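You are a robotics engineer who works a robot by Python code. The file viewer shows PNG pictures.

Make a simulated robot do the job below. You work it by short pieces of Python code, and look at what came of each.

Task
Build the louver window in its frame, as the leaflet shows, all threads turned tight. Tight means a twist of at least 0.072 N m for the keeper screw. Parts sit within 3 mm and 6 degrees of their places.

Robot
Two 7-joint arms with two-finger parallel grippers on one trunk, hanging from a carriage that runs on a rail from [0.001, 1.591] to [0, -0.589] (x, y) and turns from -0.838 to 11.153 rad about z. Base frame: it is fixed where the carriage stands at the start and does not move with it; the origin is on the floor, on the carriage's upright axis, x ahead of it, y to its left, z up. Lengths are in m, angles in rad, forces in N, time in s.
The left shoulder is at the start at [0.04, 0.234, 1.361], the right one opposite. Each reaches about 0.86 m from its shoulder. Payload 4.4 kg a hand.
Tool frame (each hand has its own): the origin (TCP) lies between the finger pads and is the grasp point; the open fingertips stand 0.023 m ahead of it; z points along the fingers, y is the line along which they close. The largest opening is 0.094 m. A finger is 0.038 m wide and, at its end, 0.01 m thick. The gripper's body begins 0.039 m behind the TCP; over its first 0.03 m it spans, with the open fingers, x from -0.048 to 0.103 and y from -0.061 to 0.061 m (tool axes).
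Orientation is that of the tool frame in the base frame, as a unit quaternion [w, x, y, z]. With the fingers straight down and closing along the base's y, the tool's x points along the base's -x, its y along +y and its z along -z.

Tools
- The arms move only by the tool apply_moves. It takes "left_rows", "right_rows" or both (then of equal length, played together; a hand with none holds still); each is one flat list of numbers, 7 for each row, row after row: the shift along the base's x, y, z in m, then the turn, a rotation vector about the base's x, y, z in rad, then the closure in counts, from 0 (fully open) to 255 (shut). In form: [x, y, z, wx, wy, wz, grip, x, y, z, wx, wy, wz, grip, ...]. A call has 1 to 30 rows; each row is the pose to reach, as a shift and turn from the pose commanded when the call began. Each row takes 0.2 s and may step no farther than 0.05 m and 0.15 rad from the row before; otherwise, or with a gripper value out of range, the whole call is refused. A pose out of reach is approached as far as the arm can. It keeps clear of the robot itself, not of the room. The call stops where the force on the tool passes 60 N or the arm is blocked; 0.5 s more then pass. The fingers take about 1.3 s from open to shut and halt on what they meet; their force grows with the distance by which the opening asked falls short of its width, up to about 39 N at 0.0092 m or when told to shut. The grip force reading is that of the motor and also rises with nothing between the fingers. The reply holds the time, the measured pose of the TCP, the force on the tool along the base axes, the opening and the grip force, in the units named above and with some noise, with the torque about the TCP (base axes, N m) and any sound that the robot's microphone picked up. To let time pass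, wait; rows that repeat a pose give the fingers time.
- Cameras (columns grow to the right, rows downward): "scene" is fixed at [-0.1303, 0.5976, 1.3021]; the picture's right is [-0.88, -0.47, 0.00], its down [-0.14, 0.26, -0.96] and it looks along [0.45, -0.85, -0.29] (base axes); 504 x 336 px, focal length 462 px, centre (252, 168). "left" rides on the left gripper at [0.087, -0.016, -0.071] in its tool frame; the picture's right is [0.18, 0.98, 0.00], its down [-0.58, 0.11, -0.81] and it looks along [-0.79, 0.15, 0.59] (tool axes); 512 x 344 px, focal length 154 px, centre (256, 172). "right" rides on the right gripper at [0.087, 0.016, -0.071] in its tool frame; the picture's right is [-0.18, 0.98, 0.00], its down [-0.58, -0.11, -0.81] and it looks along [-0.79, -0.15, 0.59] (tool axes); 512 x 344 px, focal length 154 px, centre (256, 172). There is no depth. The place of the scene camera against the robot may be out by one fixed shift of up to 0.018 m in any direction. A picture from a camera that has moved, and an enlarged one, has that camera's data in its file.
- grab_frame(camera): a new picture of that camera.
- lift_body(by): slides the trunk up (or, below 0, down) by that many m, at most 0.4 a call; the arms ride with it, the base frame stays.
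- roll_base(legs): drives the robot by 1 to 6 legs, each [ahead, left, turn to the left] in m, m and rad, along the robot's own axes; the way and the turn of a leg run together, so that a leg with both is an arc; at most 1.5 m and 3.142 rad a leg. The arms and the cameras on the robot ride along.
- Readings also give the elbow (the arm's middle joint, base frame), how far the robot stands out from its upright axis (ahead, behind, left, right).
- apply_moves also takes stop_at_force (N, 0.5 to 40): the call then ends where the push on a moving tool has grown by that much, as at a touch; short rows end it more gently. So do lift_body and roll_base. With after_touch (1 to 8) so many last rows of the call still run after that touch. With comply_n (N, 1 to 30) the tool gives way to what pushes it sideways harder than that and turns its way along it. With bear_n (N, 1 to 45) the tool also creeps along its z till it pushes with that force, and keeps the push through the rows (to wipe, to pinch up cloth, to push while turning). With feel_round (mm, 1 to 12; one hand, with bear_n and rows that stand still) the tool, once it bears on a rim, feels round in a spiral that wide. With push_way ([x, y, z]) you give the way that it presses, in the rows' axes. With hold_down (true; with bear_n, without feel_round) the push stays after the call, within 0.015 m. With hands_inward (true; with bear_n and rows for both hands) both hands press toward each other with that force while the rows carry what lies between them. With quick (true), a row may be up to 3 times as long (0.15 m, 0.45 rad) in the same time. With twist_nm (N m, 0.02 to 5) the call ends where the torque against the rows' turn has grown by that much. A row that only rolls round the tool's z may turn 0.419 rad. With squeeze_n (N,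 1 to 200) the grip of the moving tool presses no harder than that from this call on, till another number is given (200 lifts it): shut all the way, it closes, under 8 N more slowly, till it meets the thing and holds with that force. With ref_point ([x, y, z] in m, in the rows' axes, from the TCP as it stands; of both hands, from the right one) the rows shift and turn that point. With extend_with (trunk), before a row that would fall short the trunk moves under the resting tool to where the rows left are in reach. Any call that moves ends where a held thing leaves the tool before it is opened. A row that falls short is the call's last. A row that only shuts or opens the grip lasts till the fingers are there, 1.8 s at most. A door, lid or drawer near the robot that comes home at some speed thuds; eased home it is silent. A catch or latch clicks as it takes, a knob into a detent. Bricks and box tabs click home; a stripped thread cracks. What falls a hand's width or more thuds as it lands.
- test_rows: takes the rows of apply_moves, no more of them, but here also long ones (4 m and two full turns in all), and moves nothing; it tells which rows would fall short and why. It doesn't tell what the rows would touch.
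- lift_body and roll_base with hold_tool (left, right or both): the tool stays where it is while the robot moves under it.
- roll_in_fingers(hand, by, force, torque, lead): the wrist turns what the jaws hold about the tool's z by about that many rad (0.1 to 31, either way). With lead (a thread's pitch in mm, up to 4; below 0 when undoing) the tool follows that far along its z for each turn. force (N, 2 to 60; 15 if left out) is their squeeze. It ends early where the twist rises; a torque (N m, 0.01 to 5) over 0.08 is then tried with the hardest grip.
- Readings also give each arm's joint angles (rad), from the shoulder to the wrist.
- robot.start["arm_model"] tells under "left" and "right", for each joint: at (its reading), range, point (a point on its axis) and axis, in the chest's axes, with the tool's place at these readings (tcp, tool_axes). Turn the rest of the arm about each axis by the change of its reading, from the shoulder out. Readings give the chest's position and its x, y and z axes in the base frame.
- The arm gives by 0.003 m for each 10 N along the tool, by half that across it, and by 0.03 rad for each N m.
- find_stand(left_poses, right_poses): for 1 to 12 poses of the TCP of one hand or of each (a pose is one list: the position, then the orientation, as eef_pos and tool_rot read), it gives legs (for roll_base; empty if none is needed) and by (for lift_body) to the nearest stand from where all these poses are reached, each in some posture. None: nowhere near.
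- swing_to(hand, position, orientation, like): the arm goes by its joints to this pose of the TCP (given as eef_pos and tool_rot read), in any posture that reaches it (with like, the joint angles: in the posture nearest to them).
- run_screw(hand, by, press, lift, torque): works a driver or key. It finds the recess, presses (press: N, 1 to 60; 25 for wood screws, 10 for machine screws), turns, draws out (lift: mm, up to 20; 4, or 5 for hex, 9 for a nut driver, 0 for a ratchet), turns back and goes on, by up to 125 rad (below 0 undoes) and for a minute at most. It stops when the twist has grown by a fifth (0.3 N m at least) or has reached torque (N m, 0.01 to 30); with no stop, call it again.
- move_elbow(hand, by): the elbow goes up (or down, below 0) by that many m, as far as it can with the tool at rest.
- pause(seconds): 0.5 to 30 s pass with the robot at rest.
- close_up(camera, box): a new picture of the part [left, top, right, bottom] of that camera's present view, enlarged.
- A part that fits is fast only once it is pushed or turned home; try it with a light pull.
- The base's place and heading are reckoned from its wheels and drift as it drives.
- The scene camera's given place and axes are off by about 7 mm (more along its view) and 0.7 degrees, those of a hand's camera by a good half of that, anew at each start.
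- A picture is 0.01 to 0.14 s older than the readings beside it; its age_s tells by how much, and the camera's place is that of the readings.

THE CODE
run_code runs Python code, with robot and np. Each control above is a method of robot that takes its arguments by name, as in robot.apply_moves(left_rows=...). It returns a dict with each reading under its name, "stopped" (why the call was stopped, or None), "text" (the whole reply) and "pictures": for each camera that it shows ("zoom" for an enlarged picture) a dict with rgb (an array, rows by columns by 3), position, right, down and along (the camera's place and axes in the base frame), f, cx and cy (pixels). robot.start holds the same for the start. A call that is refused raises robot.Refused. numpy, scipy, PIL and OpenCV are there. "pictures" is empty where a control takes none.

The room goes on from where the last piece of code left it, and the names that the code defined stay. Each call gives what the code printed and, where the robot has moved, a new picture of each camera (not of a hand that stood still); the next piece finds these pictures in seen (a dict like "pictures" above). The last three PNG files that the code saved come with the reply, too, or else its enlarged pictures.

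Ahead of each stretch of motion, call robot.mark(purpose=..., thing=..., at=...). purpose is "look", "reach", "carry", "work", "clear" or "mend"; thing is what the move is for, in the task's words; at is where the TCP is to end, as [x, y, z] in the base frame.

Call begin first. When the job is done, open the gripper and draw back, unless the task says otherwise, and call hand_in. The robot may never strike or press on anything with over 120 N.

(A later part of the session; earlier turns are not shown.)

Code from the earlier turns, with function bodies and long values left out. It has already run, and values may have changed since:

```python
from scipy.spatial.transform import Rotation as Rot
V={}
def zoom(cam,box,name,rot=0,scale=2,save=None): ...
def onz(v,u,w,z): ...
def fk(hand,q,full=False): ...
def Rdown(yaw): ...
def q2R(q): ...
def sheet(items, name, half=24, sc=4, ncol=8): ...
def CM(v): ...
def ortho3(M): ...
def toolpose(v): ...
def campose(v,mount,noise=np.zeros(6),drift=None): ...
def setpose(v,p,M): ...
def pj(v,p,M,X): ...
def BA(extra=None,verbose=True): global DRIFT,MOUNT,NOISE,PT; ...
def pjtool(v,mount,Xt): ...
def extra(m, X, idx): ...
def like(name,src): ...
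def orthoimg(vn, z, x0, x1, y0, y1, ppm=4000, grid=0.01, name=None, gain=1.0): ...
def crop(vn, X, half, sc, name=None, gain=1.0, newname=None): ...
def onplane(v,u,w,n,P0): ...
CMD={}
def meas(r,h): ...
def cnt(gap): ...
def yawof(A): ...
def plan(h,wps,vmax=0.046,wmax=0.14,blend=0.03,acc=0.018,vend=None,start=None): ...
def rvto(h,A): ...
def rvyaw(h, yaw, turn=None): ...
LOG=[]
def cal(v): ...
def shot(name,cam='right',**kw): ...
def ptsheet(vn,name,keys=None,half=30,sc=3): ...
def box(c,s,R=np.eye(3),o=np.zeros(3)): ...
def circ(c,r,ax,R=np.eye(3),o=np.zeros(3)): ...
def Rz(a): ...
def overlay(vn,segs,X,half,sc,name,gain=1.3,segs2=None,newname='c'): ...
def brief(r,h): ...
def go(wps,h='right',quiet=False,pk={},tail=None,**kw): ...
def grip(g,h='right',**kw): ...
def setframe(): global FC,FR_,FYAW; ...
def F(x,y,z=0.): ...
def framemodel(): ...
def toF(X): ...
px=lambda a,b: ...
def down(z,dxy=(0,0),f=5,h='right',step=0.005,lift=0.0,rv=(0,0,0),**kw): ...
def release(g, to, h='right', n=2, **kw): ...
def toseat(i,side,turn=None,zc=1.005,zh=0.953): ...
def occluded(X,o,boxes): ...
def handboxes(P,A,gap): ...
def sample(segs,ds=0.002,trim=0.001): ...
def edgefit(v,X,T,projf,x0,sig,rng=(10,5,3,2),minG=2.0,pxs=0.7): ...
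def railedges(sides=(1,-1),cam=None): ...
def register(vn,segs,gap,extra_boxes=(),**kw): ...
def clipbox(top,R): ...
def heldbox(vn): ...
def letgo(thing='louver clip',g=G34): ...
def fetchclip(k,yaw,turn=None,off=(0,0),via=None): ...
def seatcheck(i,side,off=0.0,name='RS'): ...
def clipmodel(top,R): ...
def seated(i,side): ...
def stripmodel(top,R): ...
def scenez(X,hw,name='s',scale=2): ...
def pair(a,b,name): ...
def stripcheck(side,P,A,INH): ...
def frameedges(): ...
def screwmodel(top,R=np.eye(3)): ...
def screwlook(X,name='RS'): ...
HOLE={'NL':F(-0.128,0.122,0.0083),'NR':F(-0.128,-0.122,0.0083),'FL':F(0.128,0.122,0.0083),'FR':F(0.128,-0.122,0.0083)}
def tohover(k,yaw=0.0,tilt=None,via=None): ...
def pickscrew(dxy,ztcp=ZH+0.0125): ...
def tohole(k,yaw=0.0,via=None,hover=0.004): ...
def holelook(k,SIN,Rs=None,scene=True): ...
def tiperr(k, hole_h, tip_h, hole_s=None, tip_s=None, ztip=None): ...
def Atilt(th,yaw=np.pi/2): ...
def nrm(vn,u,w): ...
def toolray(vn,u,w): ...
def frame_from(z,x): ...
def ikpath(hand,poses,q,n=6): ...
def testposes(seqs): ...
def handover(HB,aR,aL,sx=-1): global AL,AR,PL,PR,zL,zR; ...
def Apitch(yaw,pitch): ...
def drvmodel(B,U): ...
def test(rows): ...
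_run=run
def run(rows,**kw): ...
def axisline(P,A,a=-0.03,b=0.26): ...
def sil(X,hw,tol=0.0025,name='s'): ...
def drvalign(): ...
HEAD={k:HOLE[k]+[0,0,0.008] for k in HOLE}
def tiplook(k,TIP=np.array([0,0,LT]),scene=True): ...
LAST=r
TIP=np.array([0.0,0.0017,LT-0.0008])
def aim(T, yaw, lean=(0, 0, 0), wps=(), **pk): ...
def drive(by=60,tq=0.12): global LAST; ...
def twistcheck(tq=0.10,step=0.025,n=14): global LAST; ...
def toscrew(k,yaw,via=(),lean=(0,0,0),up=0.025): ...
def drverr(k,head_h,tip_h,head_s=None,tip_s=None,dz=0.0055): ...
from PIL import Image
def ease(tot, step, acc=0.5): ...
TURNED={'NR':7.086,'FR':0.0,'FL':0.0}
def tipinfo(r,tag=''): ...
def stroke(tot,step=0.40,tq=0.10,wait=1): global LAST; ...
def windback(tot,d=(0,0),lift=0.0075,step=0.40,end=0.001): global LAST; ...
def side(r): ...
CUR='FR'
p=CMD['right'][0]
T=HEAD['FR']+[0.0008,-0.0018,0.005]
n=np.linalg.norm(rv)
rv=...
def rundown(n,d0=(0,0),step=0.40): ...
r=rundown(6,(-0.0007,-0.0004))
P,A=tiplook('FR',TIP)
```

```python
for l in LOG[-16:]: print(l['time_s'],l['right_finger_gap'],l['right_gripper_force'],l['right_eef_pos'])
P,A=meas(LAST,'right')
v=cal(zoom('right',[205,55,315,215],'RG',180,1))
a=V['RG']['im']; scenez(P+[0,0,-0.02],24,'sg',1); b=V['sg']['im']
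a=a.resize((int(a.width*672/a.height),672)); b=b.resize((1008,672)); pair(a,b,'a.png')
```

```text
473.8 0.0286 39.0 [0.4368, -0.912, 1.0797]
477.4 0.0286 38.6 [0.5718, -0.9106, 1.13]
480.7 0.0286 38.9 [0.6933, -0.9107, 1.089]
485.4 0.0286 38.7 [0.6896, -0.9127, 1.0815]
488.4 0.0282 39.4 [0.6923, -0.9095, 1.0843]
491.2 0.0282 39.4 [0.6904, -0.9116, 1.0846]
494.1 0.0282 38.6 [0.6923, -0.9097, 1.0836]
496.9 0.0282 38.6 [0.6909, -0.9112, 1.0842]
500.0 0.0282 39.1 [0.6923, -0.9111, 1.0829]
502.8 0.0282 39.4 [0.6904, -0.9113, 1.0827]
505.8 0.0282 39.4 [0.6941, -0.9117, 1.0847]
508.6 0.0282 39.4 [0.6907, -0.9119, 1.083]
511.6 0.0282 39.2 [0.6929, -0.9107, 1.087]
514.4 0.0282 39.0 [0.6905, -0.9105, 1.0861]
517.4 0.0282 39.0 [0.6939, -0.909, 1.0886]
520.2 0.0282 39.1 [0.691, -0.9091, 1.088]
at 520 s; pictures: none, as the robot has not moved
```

View /workdir/runs/start0/a.png

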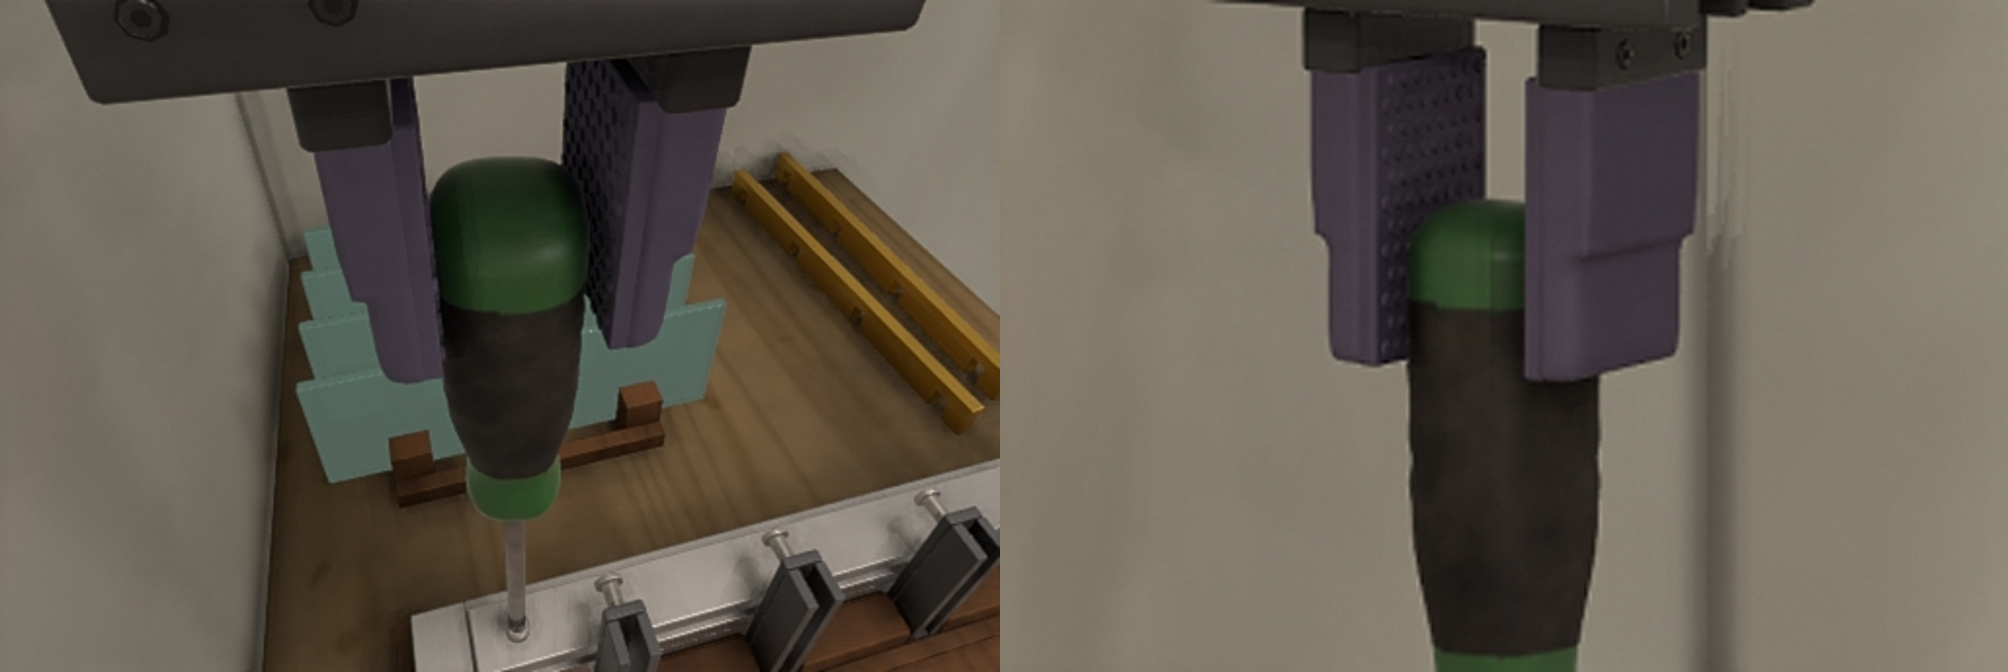

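```python
robot.mark(purpose='mend',thing='screwdriver',at=[0.6924,-0.9116,1.080])
rows=[]
for s in (0,0.3,0.7,1): rows.append([0.0022*s,-0.0022*s,0,0.002*s,0.012*s,0,255])
for z in (0.002,0.004,0.006,0.008,0.0095,0.0095): rows.append([0.0022,-0.0022,-z,0.002,0.012,0,255])
r=_run({'right':np.array(rows,float)},squeeze_n=5,stop_at_force=20)
tipinfo(r)
v=cal(zoom('right',[205,55,315,215],'RG',180,1)); print(toolpose(v)[0])
a=V['RG']['im']; scenez(meas(r,'right')[0]+[0,0,-0.02],24,'sg',1); b=V['sg']['im']
a=a.resize((int(a.width*400/a.height),400)); b=b.resize((600,400)); pair(a,b,'a.png')
```

```text
R t=522.5 pos [ 0.6943 -0.912   1.0815] yaw -1.6090 tilt [ 0.0027 -0.0057] err [3.3 3.  5.4] F [-0.6, 0.2, 12.5] T [-0.01, 0.08, -0.03] gap 0.0293 gf 8.1 elbow [ 0.4  -1.    1.35] q [ 0.23  1.55 -0.56  1.37  1.62 -1.23  2.  ] chest z 1.3679
 t=522.5 tip [ 5.6 -0.8  3.9] yaw -1.609 lean [0.0057 0.0027] F [-0.6, 0.2, 12.5] T [-0.01, 0.08, -0.03] q [ 0.23  1.62 -1.23  2.  ] turned 22.25  []
[ 0.6938 -0.9124  1.0812]
at 522 s; pictures: scene, right, a.png
```

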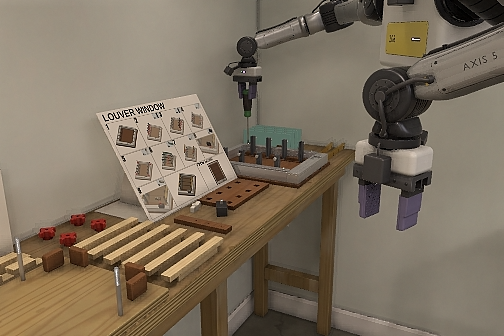

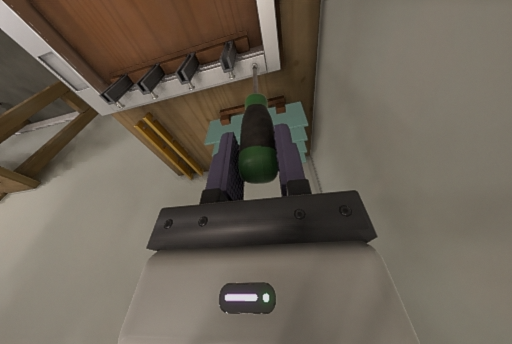

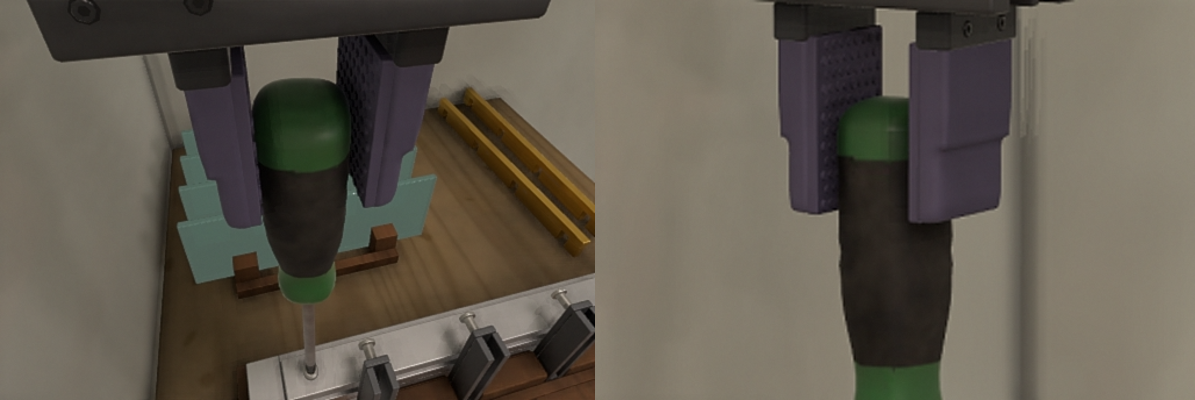

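```python
rows=[[-0.0012,0,0.0008,0,0.002,0,255]]+[[-0.0022,0,0.0016,0,0.004,0,255]]*4
r=_run({'right':np.array(rows,float)},squeeze_n=200); print(side(r))
def avgpose(n=6):
    Ps=[];As=[]
    for i in range(n):
        P,A=toolpose(cal(zoom('right',[242,55,270,83],'RS',180,1))); Ps.append(P); As.append(A)
    return np.mean(Ps,0),Rot.from_matrix(As).mean().as_matrix(),np.std(Ps,0)
P,A,sd=avgpose(); print(P,A[:2,2],sd)
P,A=tiplook('FR',np.array([0,0,0.1946]))
```

```text
R t=523.5 pos [ 0.6919 -0.9114  1.0817] yaw -1.6132 tilt [-0.0029 -0.0056] err [3.1 3.6 4.1] F [0.7, -0.6, 8.1] T [-0.08, -0.19, -0.02] gap 0.0283 gf 35.0 elbow [ 0.4  -1.    1.35] q [ 0.22  1.56 -0.57  1.39  1.62 -1.22  2.02] chest z 1.3679
   > left_mean force: [0.1, -0.03, -0.03]
   > right_mean force: [0.75, -0.25, 7.84]
[ 0.9845 -0.4145]
[ 0.6939 -0.9104  1.0812] [0.0087 0.0008] [0. 0. 0.]
tool [ 0.6939 -0.9104  1.0812] tip-head (raw) mm [ 4.09  0.41 -6.37]
at 524 s; pictures: scene, a.png
```

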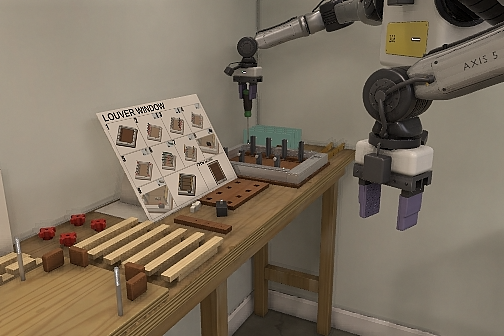

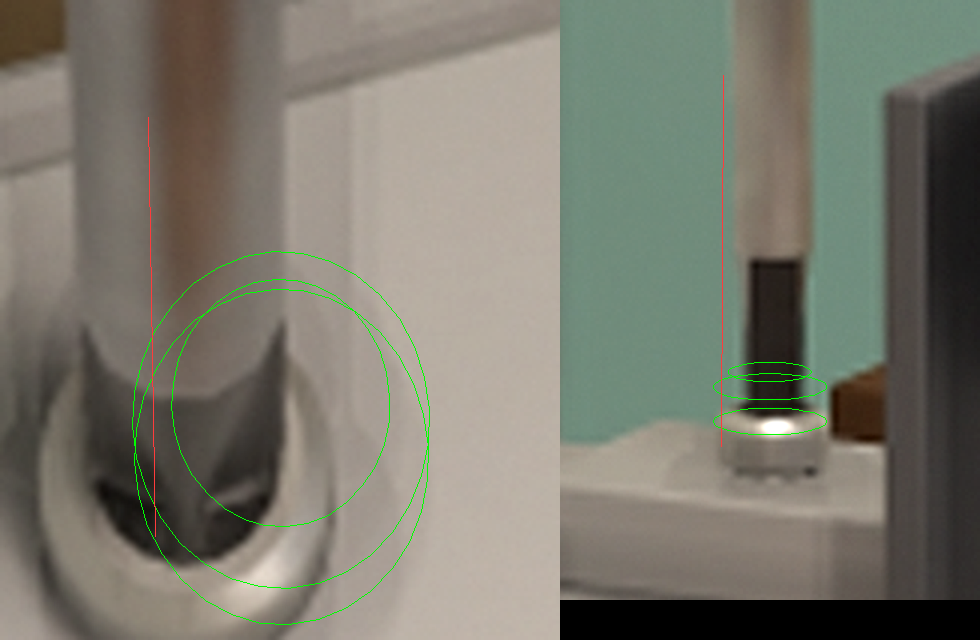

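```python
TIP=np.array([-0.0004,-0.0007,0.1946])
def heads(ks=('NR','NL','FR')):
    ims=[]
    for k in ks:
        acc=[]
        for i in range(3):
            scenez(HOLE[k]+[0,0,0.003],10.5,'sc'); acc.append(np.asarray(V['sc']['im'],float))
        V['sc']['im']=Image.fromarray(np.mean(acc,0).astype('uint8'))
        ims.append(overlay('sc',[],(504,336),(110,110),2,None,1.3,newname='cb'+k))
    W=sum(i.width for i in ims); o=Image.new('RGB',(W,ims[0].height)); x=0
    for i in ims: o.paste(i,(x,0)); x+=i.width
    o.save('h.png')
heads()
```

```text
at 524 s; pictures: h.png
```

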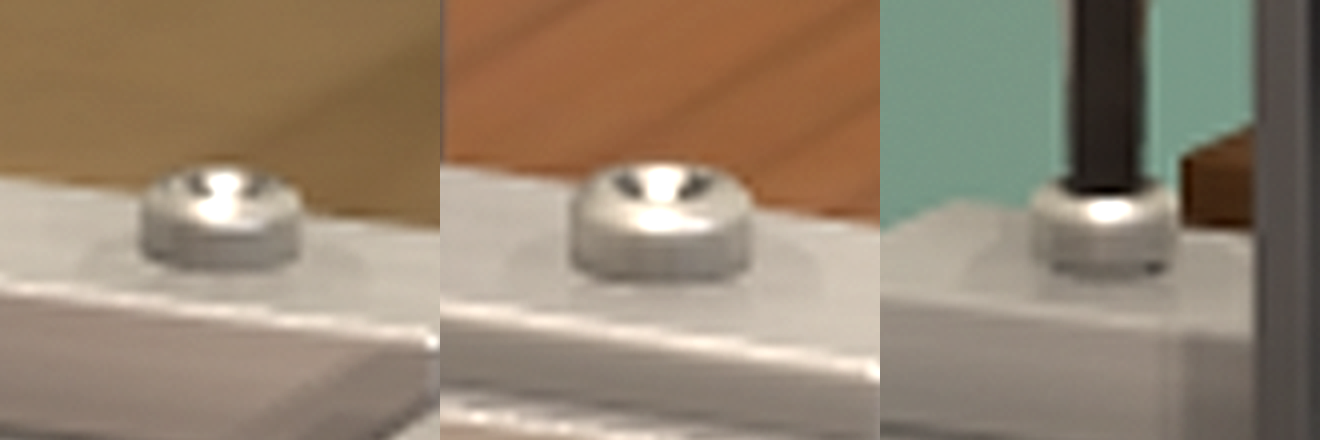

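```python
robot.mark(purpose='work',thing='keeper screw',at=[0.693,-0.9115,1.080])
P,A=meas(LAST,'right'); CMD['right']=(np.array([0.6925,-0.9112,1.0814-0.0026]),Rdown(yawof(A)))
def rel(seq,**kw):
    # rows about the tip: (dx,dy,dz,back-turn)
    global LAST
    P,A=CMD['right']; T=P+A@TIP; ax=-A[:,2]; rows=[]
    for dx,dy,z,t in seq: rows+=[dx,dy,z]+list(ax*t)+[255]
    r=robot.apply_moves(right_rows=[float(x) for x in rows],ref_point=[float(x) for x in A@TIP],**kw); LAST=r; LOG.append(r)
    A2=Rot.from_rotvec(ax*t).as_matrix()@A; CMD['right']=(T+[dx,dy,z]-A2@TIP,A2); return r
r=rel([(0.0005,0,0.002,0.03),(0.0007,0,0.0045,0.04),(0.0007,0,0.007,0.04),(0.0007,0,0.0085,0.04)]); tipinfo(r,'lift'); print(side(r))
P,A=tiplook('FR',TIP)
```

```text
lift t=524.9 tip [-3.2  0.1  4.6] yaw -1.579 lean [-0.0057  0.    ] F [0.0, 0.0, -0.4] T [0.08, -0.03, 0.03] q [ 0.23  1.62 -1.24  1.97] turned 22.25  []
[0.1554 0.4145]
tool [ 0.6899 -0.9091  1.084 ] tip-head (raw) mm [-3.8   1.54 -3.56]
at 525 s; pictures: scene, a.png
```

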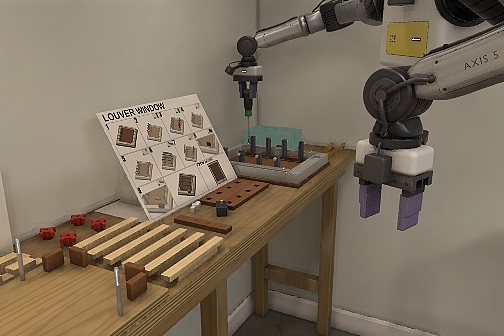

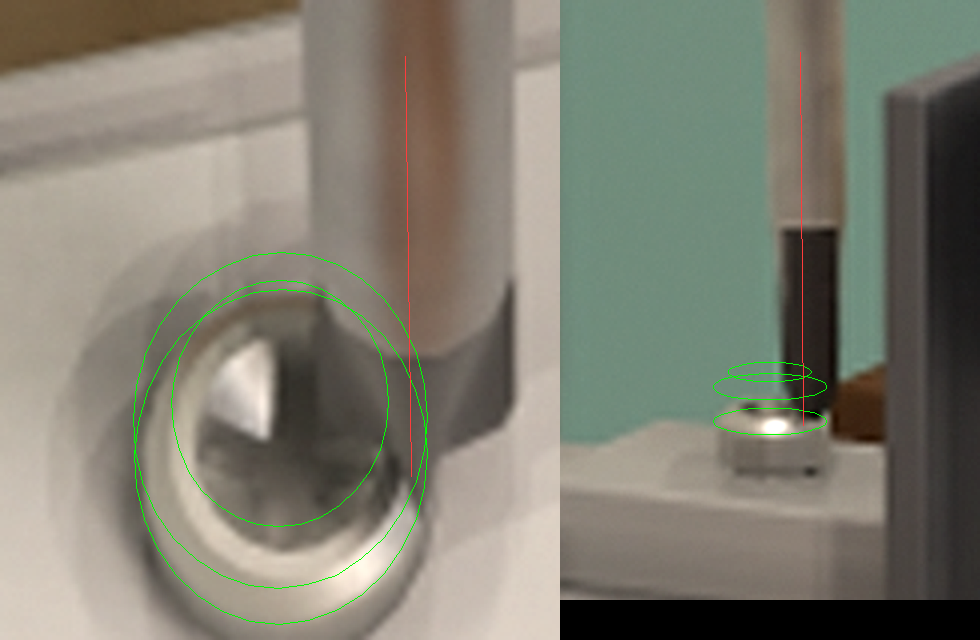

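```python
def back(d=(0,0),z0=0.0,z1=0.012,z2=0.010,tot=np.pi,step=0.36):
    seq=[(0,0,z,0.035) for z in np.arange(z0+0.003,z1-0.001,0.003)]+[(0,0,z1,0.035)] if z0 is not None else []
    ts=ease(tot-0.035,step); n=len(ts)
    seq+=[(d[0]*min(1,(i+1)/3),d[1]*min(1,(i+1)/3),z1+(z2-z1)*max(0,(i+4-n)/3),0.035+t) for i,t in enumerate(ts)]
    r=rel(seq); tipinfo(r,'back'); return r
r=back((0.003,-0.0005),0,0.005,0.003)
P,A=tiplook('FR',TIP)
```

```text
back t=527.7 tip [ 1.7 -1.4  9.3] yaw 1.569 lean [ 0.0028 -0.0028] F [0.5, 0.5, -1.5] T [-0.02, 0.04, -0.02] q [ 0.22  1.62 -1.23 -1.17] turned 22.25  []
tool [ 0.6921 -0.9113  1.0867] tip-head (raw) mm [ 1.96 -0.54 -0.81]
at 528 s; pictures: scene, right, a.png
```

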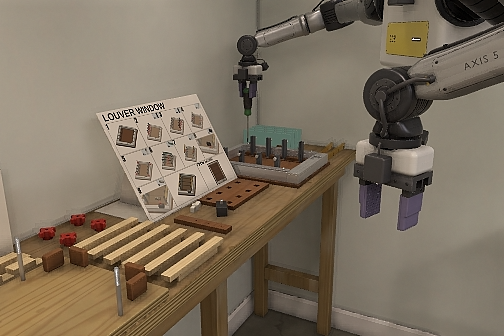

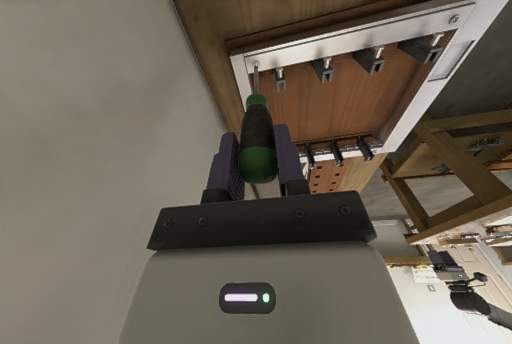

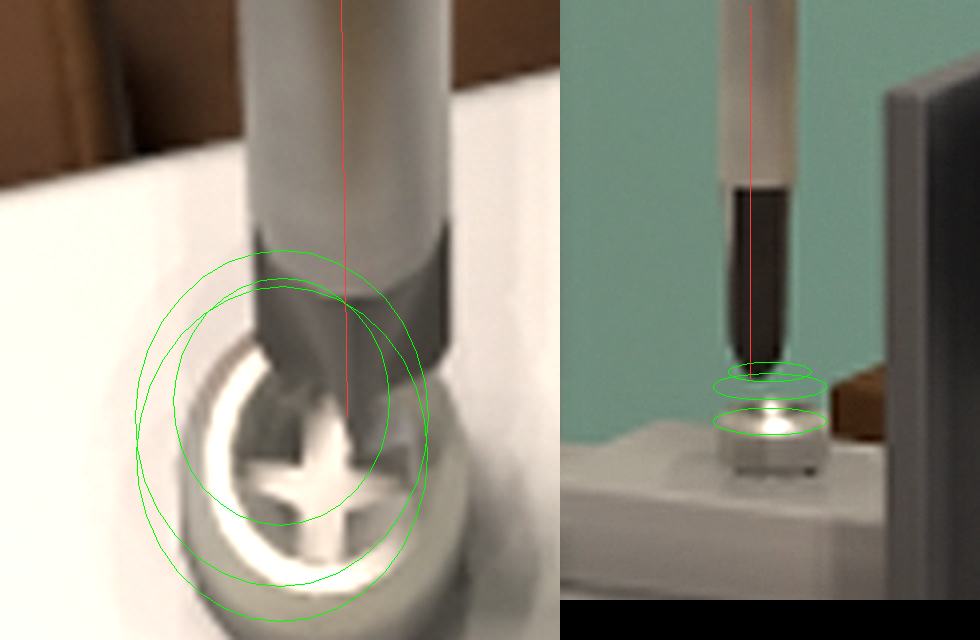

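```python
def stroke(tot,step=0.40,tq=0.13,wait=1,d=(0,0)):
    global LAST
    P,A=CMD['right']; T=P+A@TIP; y0=yawof(meas(LAST,'right')[1]); ax=A[:,2]; rows=[]
    for t in list(np.zeros(wait))+list(ease(tot,step)): rows+=[d[0],d[1],0]+list(ax*t)+[255]
    r=robot.apply_moves(right_rows=[float(x) for x in rows],bear_n=8,twist_nm=tq,ref_point=[float(x) for x in A@TIP]); LAST=r; LOG.append(r)
    Pm,Am=meas(r,'right'); dd=(y0-yawof(Am)+0.3)%(2*np.pi)-0.3; TURNED[CUR]+=dd
    A2=Rot.from_rotvec(ax*(dd if r['stopped'] else tot)).as_matrix()@A; P2=T+[d[0],d[1],0]-A2@TIP; P2[2]=Pm[2]-0.0006*r['right_force'][2]
    CMD['right']=(Pm,Am) if r['stopped'] else (P2,A2); tipinfo(r,'turn'); print('   side',side(r).round(1)); return r
r=stroke(np.pi+0.03,step=0.22,wait=3,d=(-0.0008,-0.0009))
P,A=tiplook('FR',TIP); Image.open('a.png').save('b.png')
if not r['stopped']:
    r=back((0,0),0,0.013,0.011,tot=np.pi+0.03)
    P,A=tiplook('FR',TIP)
```

```text
turn t=532.0 tip [-0.5 -1.5  0.5] yaw -1.608 lean [-0.0041  0.0071] F [0.1, 1.2, 7.6] T [0.15, 0.06, 0.01] q [ 0.21  1.62 -1.24  1.99] turned 25.43  []
   side [-0.3  0.8]
tool [ 0.6951 -0.9125  1.0813] tip-head (raw) mm [ 1.86 -1.15 -6.19]
back t=535.4 tip [ 0.3 -0.4  7.8] yaw 1.568 lean [0.     0.0028] F [0.6, -0.3, -0.5] T [-0.01, -0.01, 0.02] q [ 0.2   1.63 -1.24 -1.18] turned 25.43  []
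tool [ 0.6929 -0.9136  1.0854] tip-head (raw) mm [ 1.89 -2.28 -2.13]
at 535 s; pictures: scene, b.png, a.png
```

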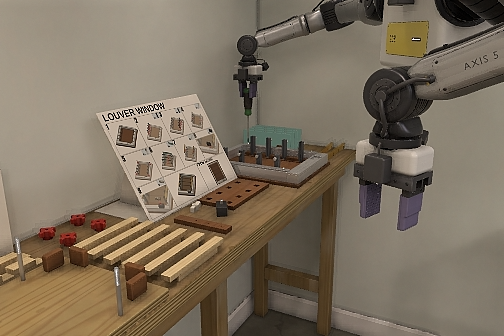

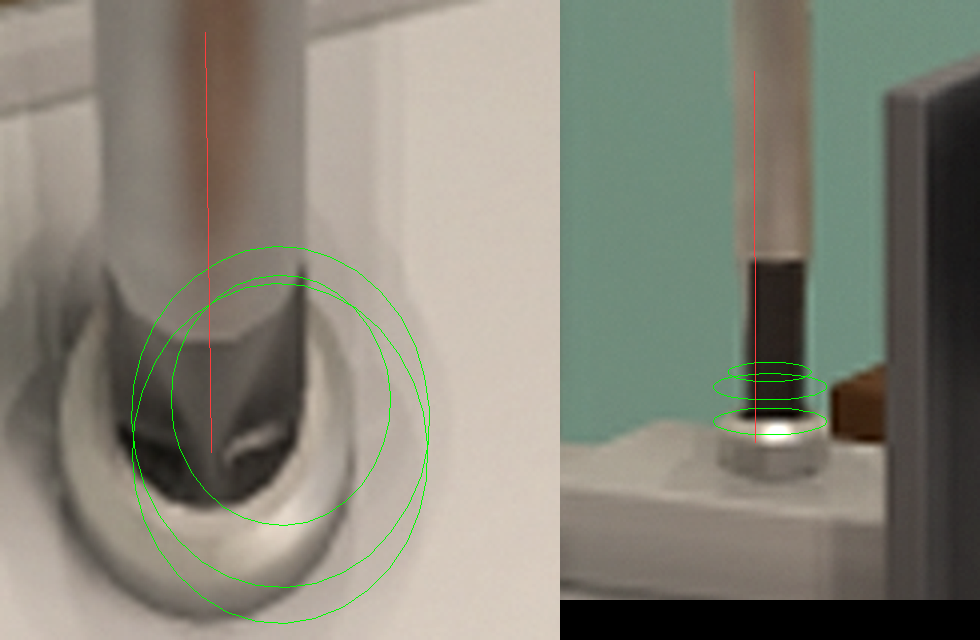

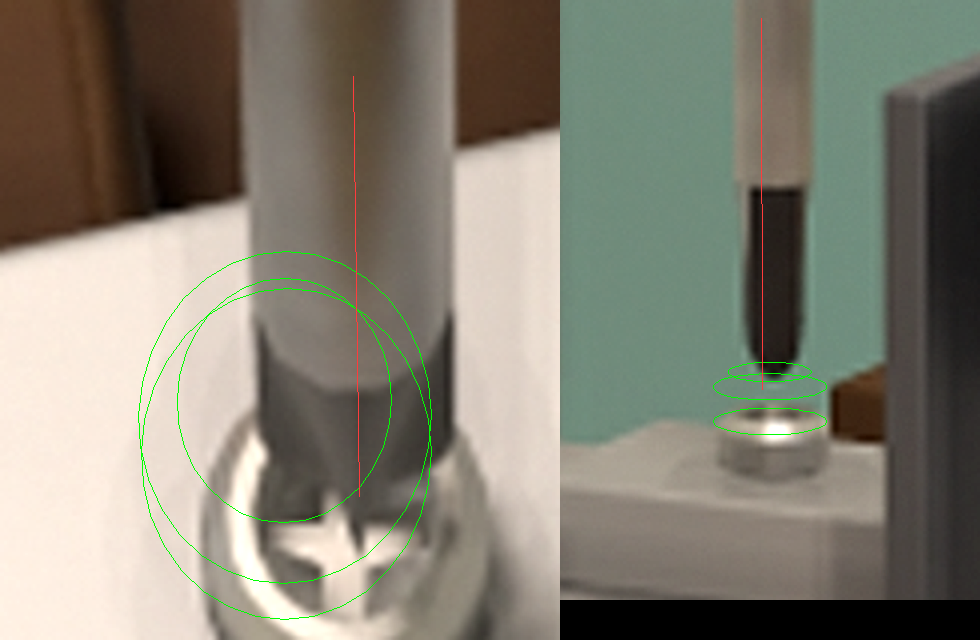

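```python
r=stroke(1.55,step=0.06,tq=0.11,wait=3)
if not r['stopped'] and r['right_ft_torque'][2]<0.09:
    r=stroke(1.62,step=0.056,tq=0.11,wait=0)
if not r['stopped'] and r['right_ft_torque'][2]<0.09:
    r=back((0,0),0,0.013,0.011,tot=3.17)
P,A=tiplook('FR',TIP)
```

```text
turn t=541.7 tip [ 1.  -2.2  0.8] yaw 0.018 lean [0.0019 0.006 ] F [-1.3, 1.6, 8.6] T [0.17, 0.2, 0.02] q [ 0.19  1.63 -1.23  0.37] turned 26.98  []
   side [-1.   0.9]
turn t=548.0 tip [-0.3 -3.3  0.1] yaw -1.602 lean [-0.0028  0.    ] F [-0.6, 1.9, 6.8] T [0.06, 0.16, 0.01] q [ 0.19  1.61 -1.24  1.99] turned 28.60  []
   side [-0.8  0.3]
back t=551.4 tip [ 2.2 -1.1  7.5] yaw 1.571 lean [0.0042 0.0071] F [0.2, 0.4, -0.9] T [0.02, 0.01, 0.0] q [ 0.18  1.63 -1.23 -1.18] turned 28.60  []
tool [ 0.693 -0.914  1.087] tip-head (raw) mm [ 2.67 -2.11 -0.56]
at 551 s; pictures: scene, a.png
```

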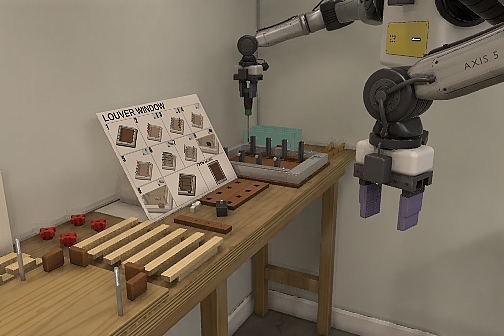

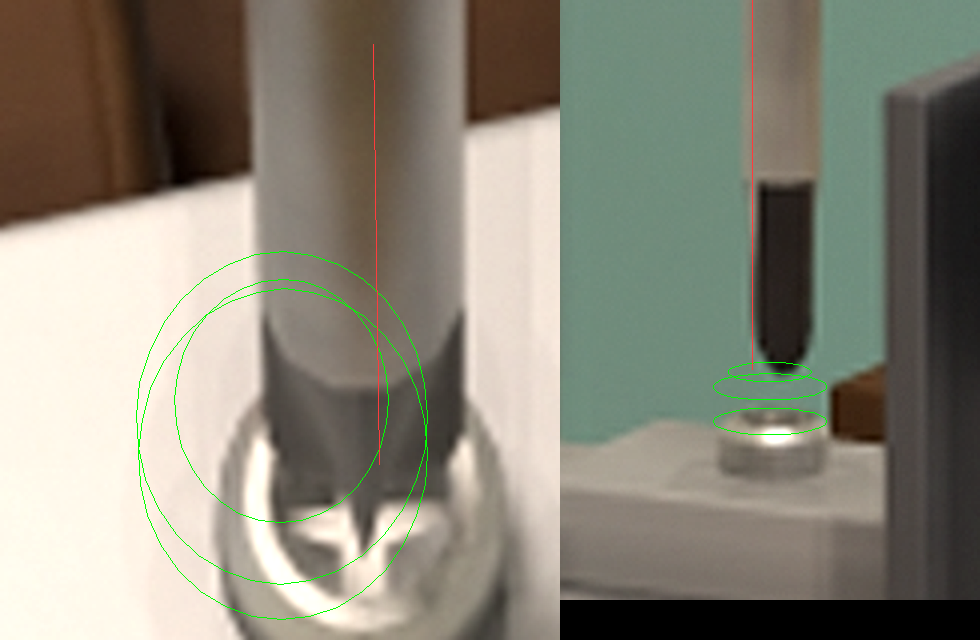

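```python
r=stroke(1.55,step=0.06,tq=0.11,wait=3,d=(0,0.0007))
if not r['stopped'] and r['right_ft_torque'][2]<0.09:
    r=stroke(1.62,step=0.056,tq=0.11,wait=0)
P,A=tiplook('FR',TIP)
```

```text
turn t=559.9 tip [ 1.4 -3.1  1.4] yaw 0.018 lean [ 0.    -0.002] F [0.1, 0.1, 7.8] T [0.05, 0.07, 0.05] q [ 0.18  1.61 -1.23  0.38] turned 30.15  []
   side [-0.4  0.3]
turn t=566.3 tip [ 0.7 -4.4  1.6] yaw -0.626 lean [ 0.0058 -0.0082] F [0.7, -0.4, 0.1] T [-0.05, 0.0, 0.07] q [ 0.17  1.6  -1.23  1.03] turned 30.80 stopped in row 13 (right hand): the torque grew by the amount asked; the commanded pose is now the measured one []
   side [-0.  -0.3]
tool [ 0.6915 -0.9115  1.0788] tip-head (raw) mm [ 1.1  -2.74 -8.77]
at 566 s; pictures: scene, right, a.png
```

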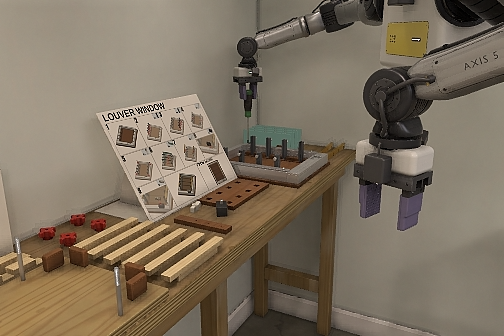

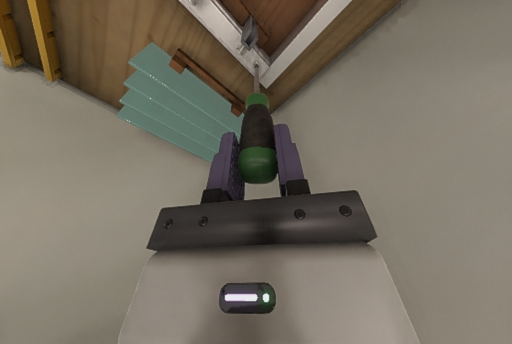

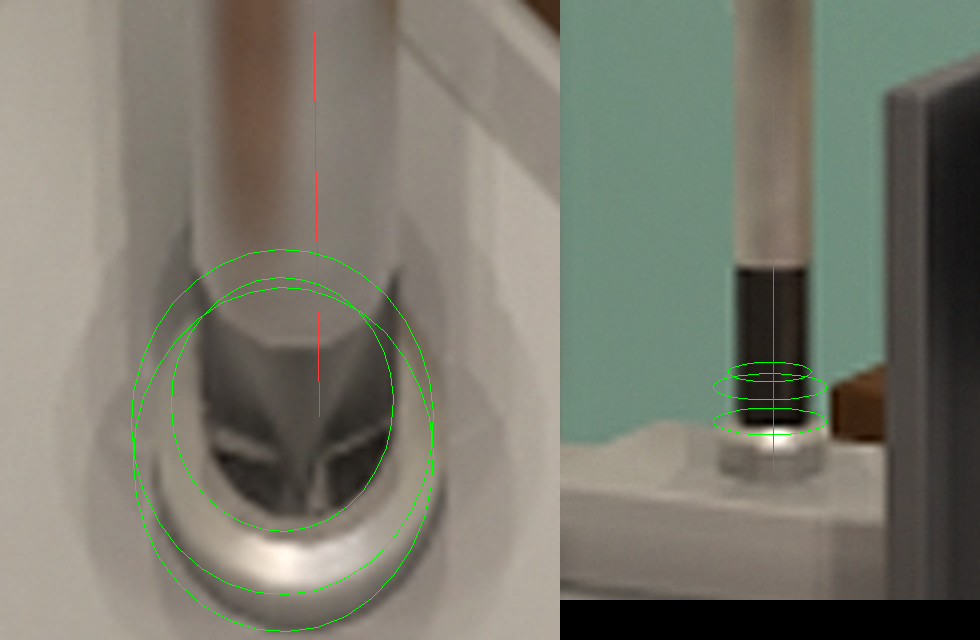

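```python
def snug(t=0.10):
    global LAST
    P,A=CMD['right']; T=P+A@TIP; ax=A[:,2]; y0=yawof(meas(LAST,'right')[1]); rows=[]
    n=int(np.ceil(t/0.035))
    for a in [0,0]+list(np.linspace(0,t,n+1)[1:]): rows+=[0,0,0]+list(ax*a)+[255]
    r=robot.apply_moves(right_rows=[float(x) for x in rows],bear_n=8,twist_nm=0.2,ref_point=[float(x) for x in A@TIP]); LAST=r; LOG.append(r)
    Pm,Am=meas(r,'right'); TURNED[CUR]+=y0-yawof(Am); A2=Rot.from_rotvec(ax*t).as_matrix()@A; P2=T-A2@TIP; P2[2]=Pm[2]-0.0006*r['right_force'][2]
    CMD['right']=(Pm,Am) if r['stopped'] else (P2,A2); tipinfo(r,'snug'); return r
r=snug(0.10)
```

```text
snug t=568.1 tip [ 1.9 -1.9  1.8] yaw -0.718 lean [ 0.0021 -0.0115] F [-1.0, 0.2, 6.8] T [-0.08, 0.19, 0.17] q [ 0.18  1.59 -1.24  1.12] turned 30.89  []
at 568 s; pictures: scene, right
```

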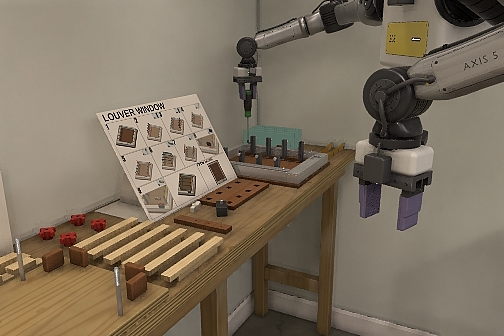

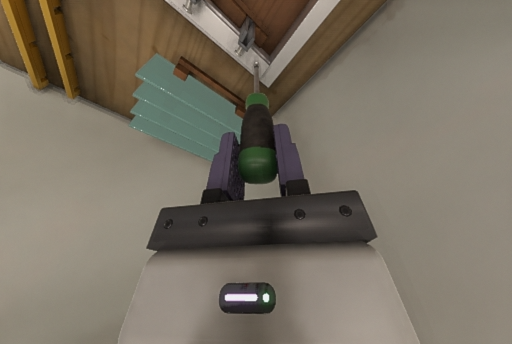

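```python
CUR='FL'
LEAN=np.array([0.026,-0.012,0])   # top of the driver toward -y and -x
print('top goes',Rot.from_rotvec(LEAN).apply([0,0,1]))
p=CMD['right'][0]; T=HEAD['FL']+[0.0012,-0.0005,0.004]
A=Rot.from_rotvec(LEAN).as_matrix()@Rdown(1.57); PFL=T-A@TIP; AFL=A
rv=rvto('right',A); print(rv,PFL)
robot.mark(purpose='carry',thing='screwdriver',at=list(PFL))
r=go([(p+[0,0,0.014],np.array([0,0,0.05]),None),(p+[0,0,0.06],rv*0.1,None),(PFL+[0,-0.03,0.042],rv,None),(PFL+[0,0,0.03],None,None)],pk=dict(blend=[0.004,0.012,0.02],vmax=0.04,wmax=0.145,acc=0.012,vend=0.008))
v=shot('R20')
lf=lambda y,z: np.array([0.5839+0.6*(z-0.8465),y,z])
LEAF=[np.array([lf(-0.635,0.8465),lf(-0.635,1.107),lf(-0.3,1.107)])]
P,A=toolpose(v)
a=overlay('R20',LEAF,lf(-0.635,1.03),(520,400),1,'a.png',1.2)
scenez(lf(-0.635,1.07),60,'sg',1); overlay('sg',LEAF,(504,336),(500,330),1,'b.png',1.1)
```

```text
top goes [-0.012  -0.026   0.9996]
[-0.0028 -0.0237  2.2963] [ 0.6904 -0.6726  1.0914]
R t=572.4 pos [ 0.6918 -0.6706  1.1209] yaw 1.5737 tilt [ 0.0255 -0.0084] err [ 1.4  2.  -0.5] F [0.1, -0.3, -1.7] T [0.02, 0.01, 0.0] gap 0.0283 gf 36.1 elbow [ 0.46 -0.9   1.24] q [ 0.68  1.09 -0.56  1.59  1.21 -1.72 -0.71] chest z 1.369
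R20 tool [ 0.691  -0.672   1.1199] yaw 1.5723 tilt [ 0.0233 -0.0073] err [ 0.6  0.7 -1.6]
at 572 s; pictures: scene, right, a.png, b.png
```

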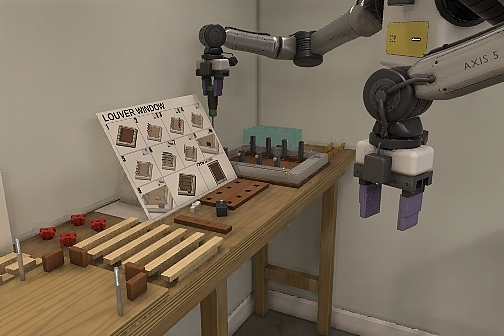

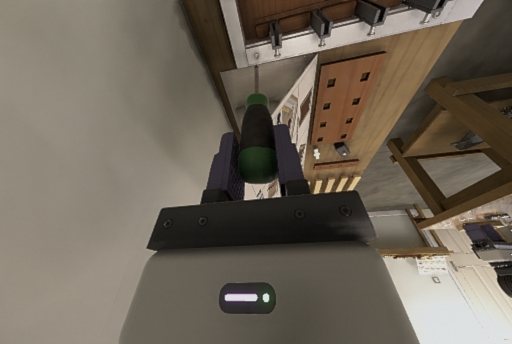

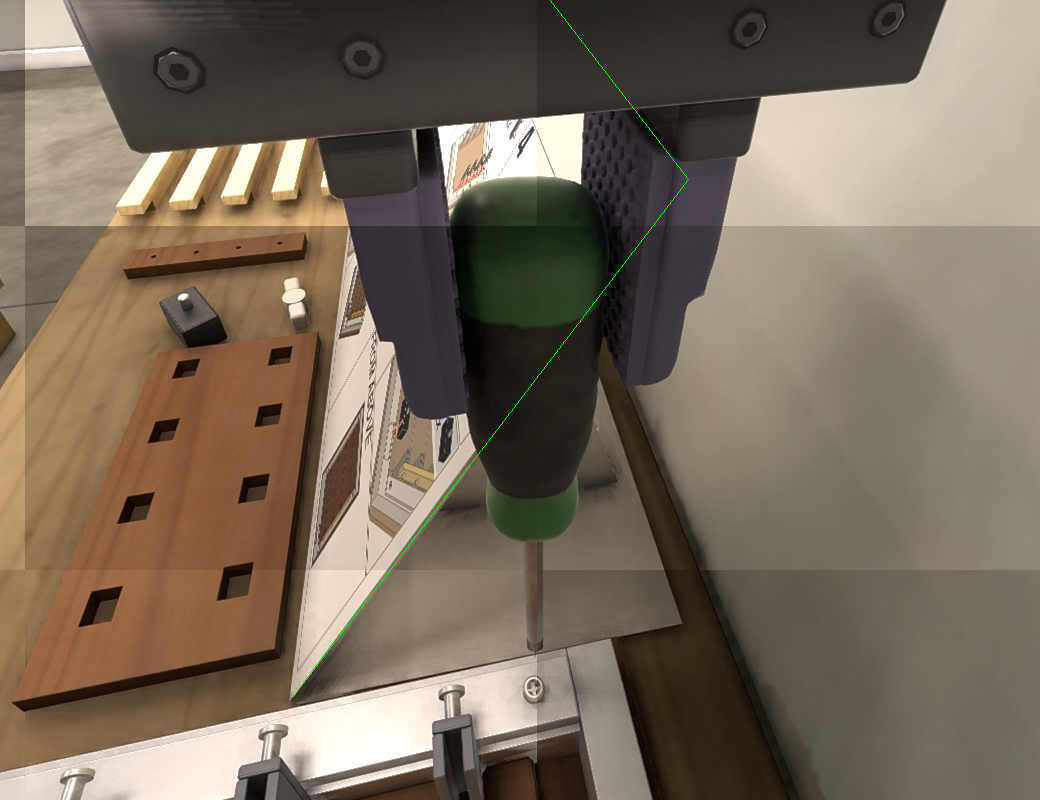

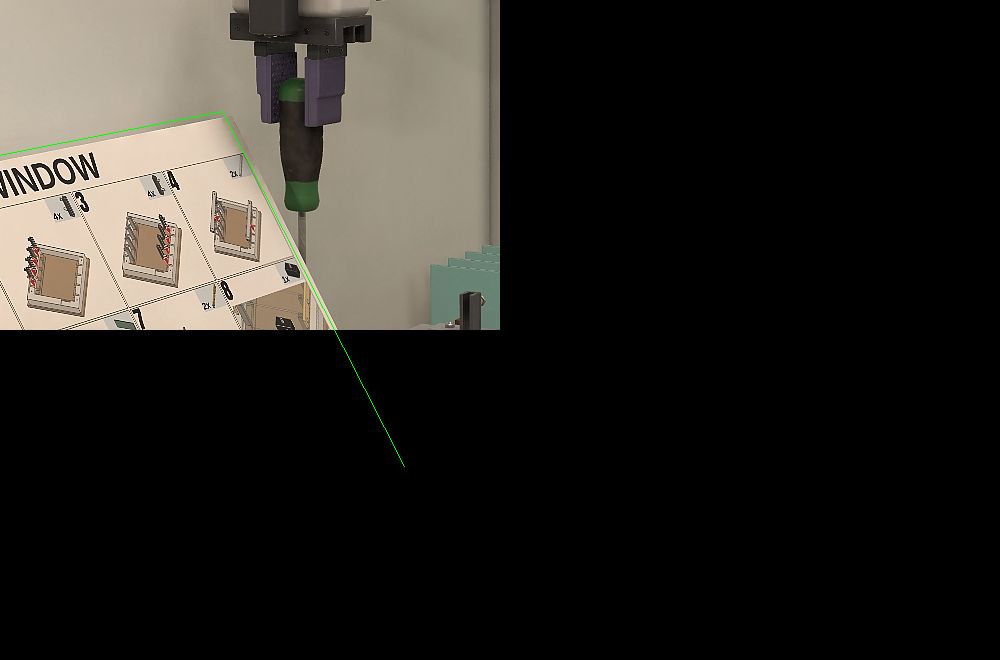

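```python
overlay('R20',[],HEAD['FL'],(60,60),4,None,1.2)
P,A=toolpose(V['R20'])
c=overlay('R20',LEAF,lf(-0.635,1.03),(520,400),1,None,1.2)
Hs=onz('c',533.5,687,HEAD['FL'][2]); Tt=P+A@TIP; print(Hs,Tt,(Hs-Tt)*1000)
d=(Hs-Tt)[:2]*0.8
r=go([(PFL+[d[0],d[1],-0.0005],None,None)],pk=dict(vmax=0.02,acc=0.008,vend=0.005),stop_at_force=6)
P,A=tiplook('FL',TIP,scene=False)
```

```text
[ 0.6916 -0.6677  0.8929] [ 0.6931 -0.667   0.9253] [ -1.5388  -0.6974 -32.3887]
R t=574.2 pos [ 0.6891 -0.6725  1.0899] yaw 1.5709 tilt [ 0.0255 -0.0085] err [-0.1  0.7 -1. ] F [0.3, -0.5, -0.6] T [-0.05, -0.03, -0.01] gap 0.0283 gf 36.0 elbow [ 0.45 -0.9   1.23] q [ 0.63  1.08 -0.57  1.57  1.19 -1.66 -0.72] chest z 1.369
tool [ 0.6897 -0.6726  1.0893] tip-head (raw) mm [-0.14 -0.66  1.87]
at 574 s; pictures: scene, right, a.png
```

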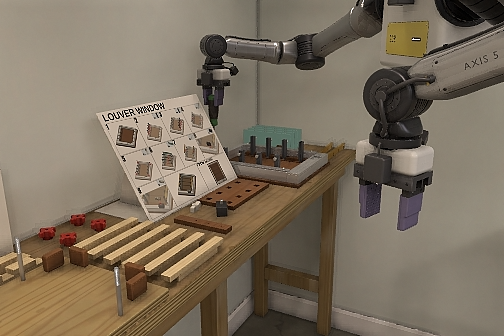

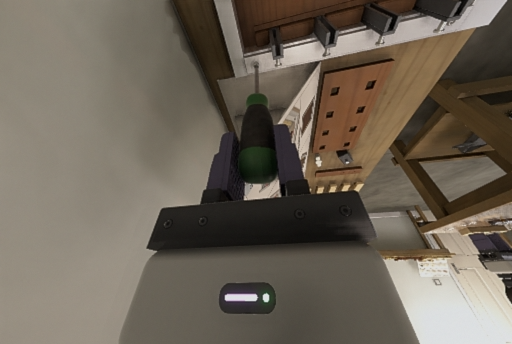

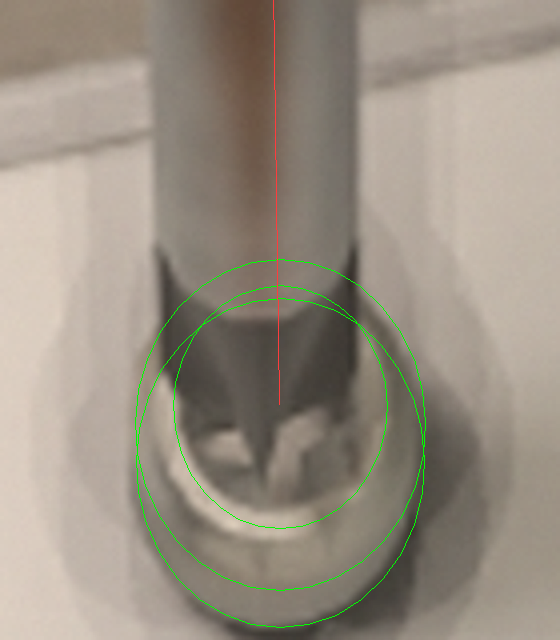

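```python
robot.mark(purpose='work',thing='keeper screw',at=[0.6897,-0.672,1.080])
r=stroke(np.pi+0.03,step=0.2,wait=3,d=(0.0004,0.0009))
P,A=tiplook('FL',TIP,scene=False)
scenez(lf(-0.635,1.07),30,'sg',1); V['sg']['im'].save('b.png')
```

```text
turn t=578.6 tip [-2.2 -0.5  4.1] yaw -1.596 lean [0.0074 0.0268] F [-1.4, -1.7, 7.8] T [-0.2, 0.22, 0.04] q [ 0.46  0.85 -1.92  2.27] turned 3.17  []
   side [-1.1 -1. ]
tool [ 0.6913 -0.6713  1.0833] tip-head (raw) mm [ 0.26  0.18 -4.22]
at 579 s; pictures: scene, right, a.png, b.png
```

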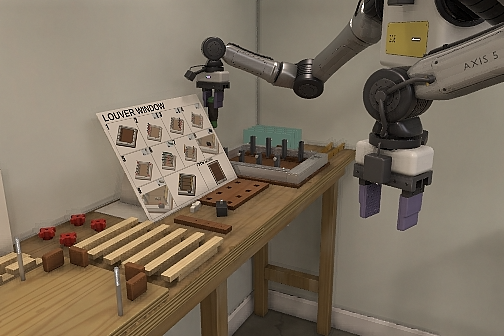

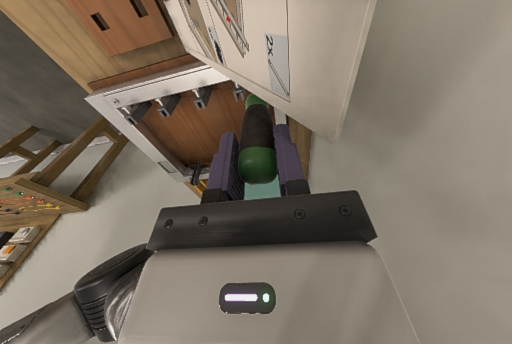

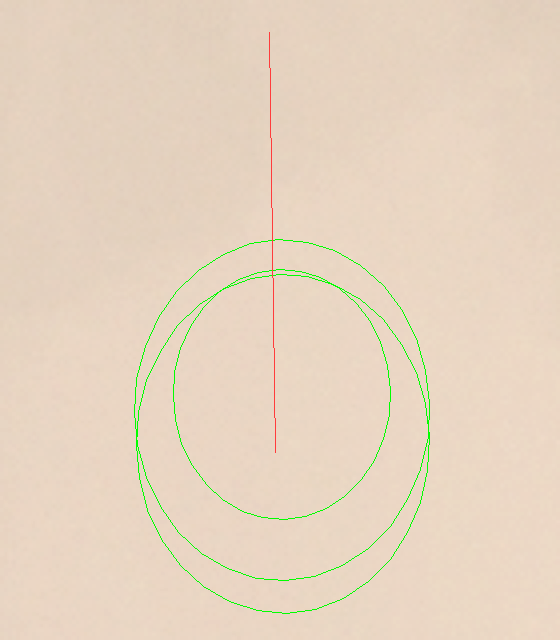

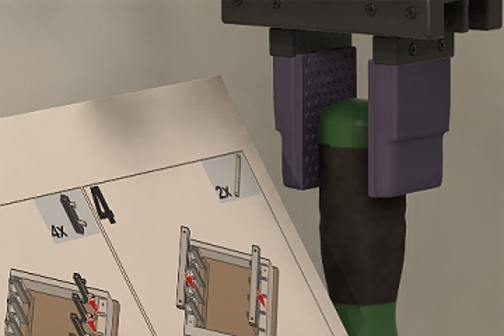

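```python
print(LAST['right_elbow'])
r=back((0,0),0,0.013,0.011,tot=3.17); print(r['right_elbow'])
P,A=tiplook('FL',TIP,scene=False)
```

```text
[0.4294, -0.8466, 1.1486]
back t=582.1 tip [-0.4  0.3 10. ] yaw 1.574 lean [0.0127 0.0212] F [-1.3, -0.6, 0.0] T [-0.05, -0.03, 0.0] q [ 0.67  1.21 -1.62 -0.7 ] turned 3.17  []
[0.4562, -0.9029, 1.2391]
tool [ 0.6892 -0.67    1.0901] tip-head (raw) mm [-0.22  0.8   2.65]
at 582 s; pictures: scene, right, a.png
```

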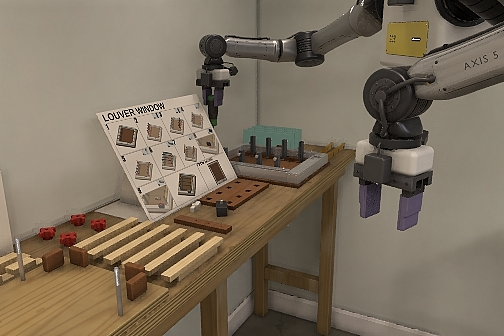

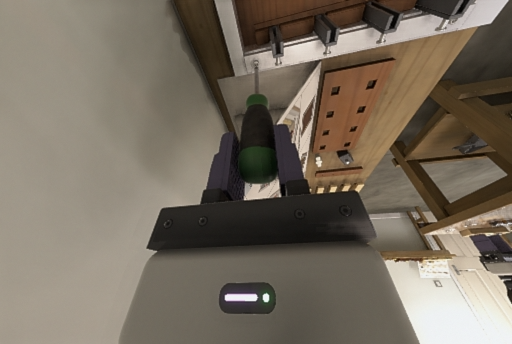

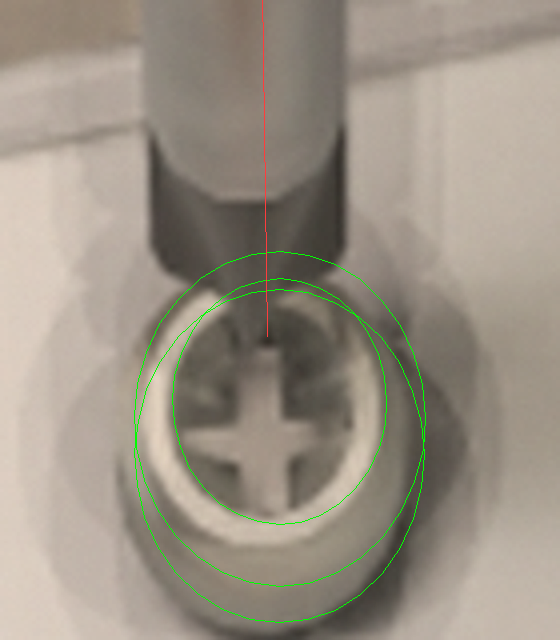

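```python
def cycle(d=(0,0),step=0.36,name='a.png'):
    r=stroke(3.17,step=step,wait=2,d=d)
    if r['stopped']: return r
    r=back((0,0),0,0.0125,0.0095,tot=3.17,step=0.40)
    tiplook(CUR,TIP,scene=False)
    if name!='a.png': Image.open('a.png').save(name)
    return r
r=cycle((0.0003,-0.0016))
```

```text
turn t=585.0 tip [1.4 1.5 3.2] yaw -1.603 lean [0.0117 0.0253] F [-1.4, -1.7, 6.3] T [-0.12, 0.29, 0.02] q [ 0.48  0.96 -1.84  2.34] turned 6.34  []
   side [-1.5 -0.6]
back t=588.2 tip [-0.2  0.4 10.4] yaw 1.571 lean [0.0099 0.024 ] F [0.6, -0.5, -1.1] T [-0.02, -0.01, 0.0] q [ 0.67  1.22 -1.62 -0.7 ] turned 6.34  []
tool [ 0.6901 -0.6728  1.0888] tip-head (raw) mm [ 0.82 -1.68  1.32]
at 588 s; pictures: scene, a.png
```

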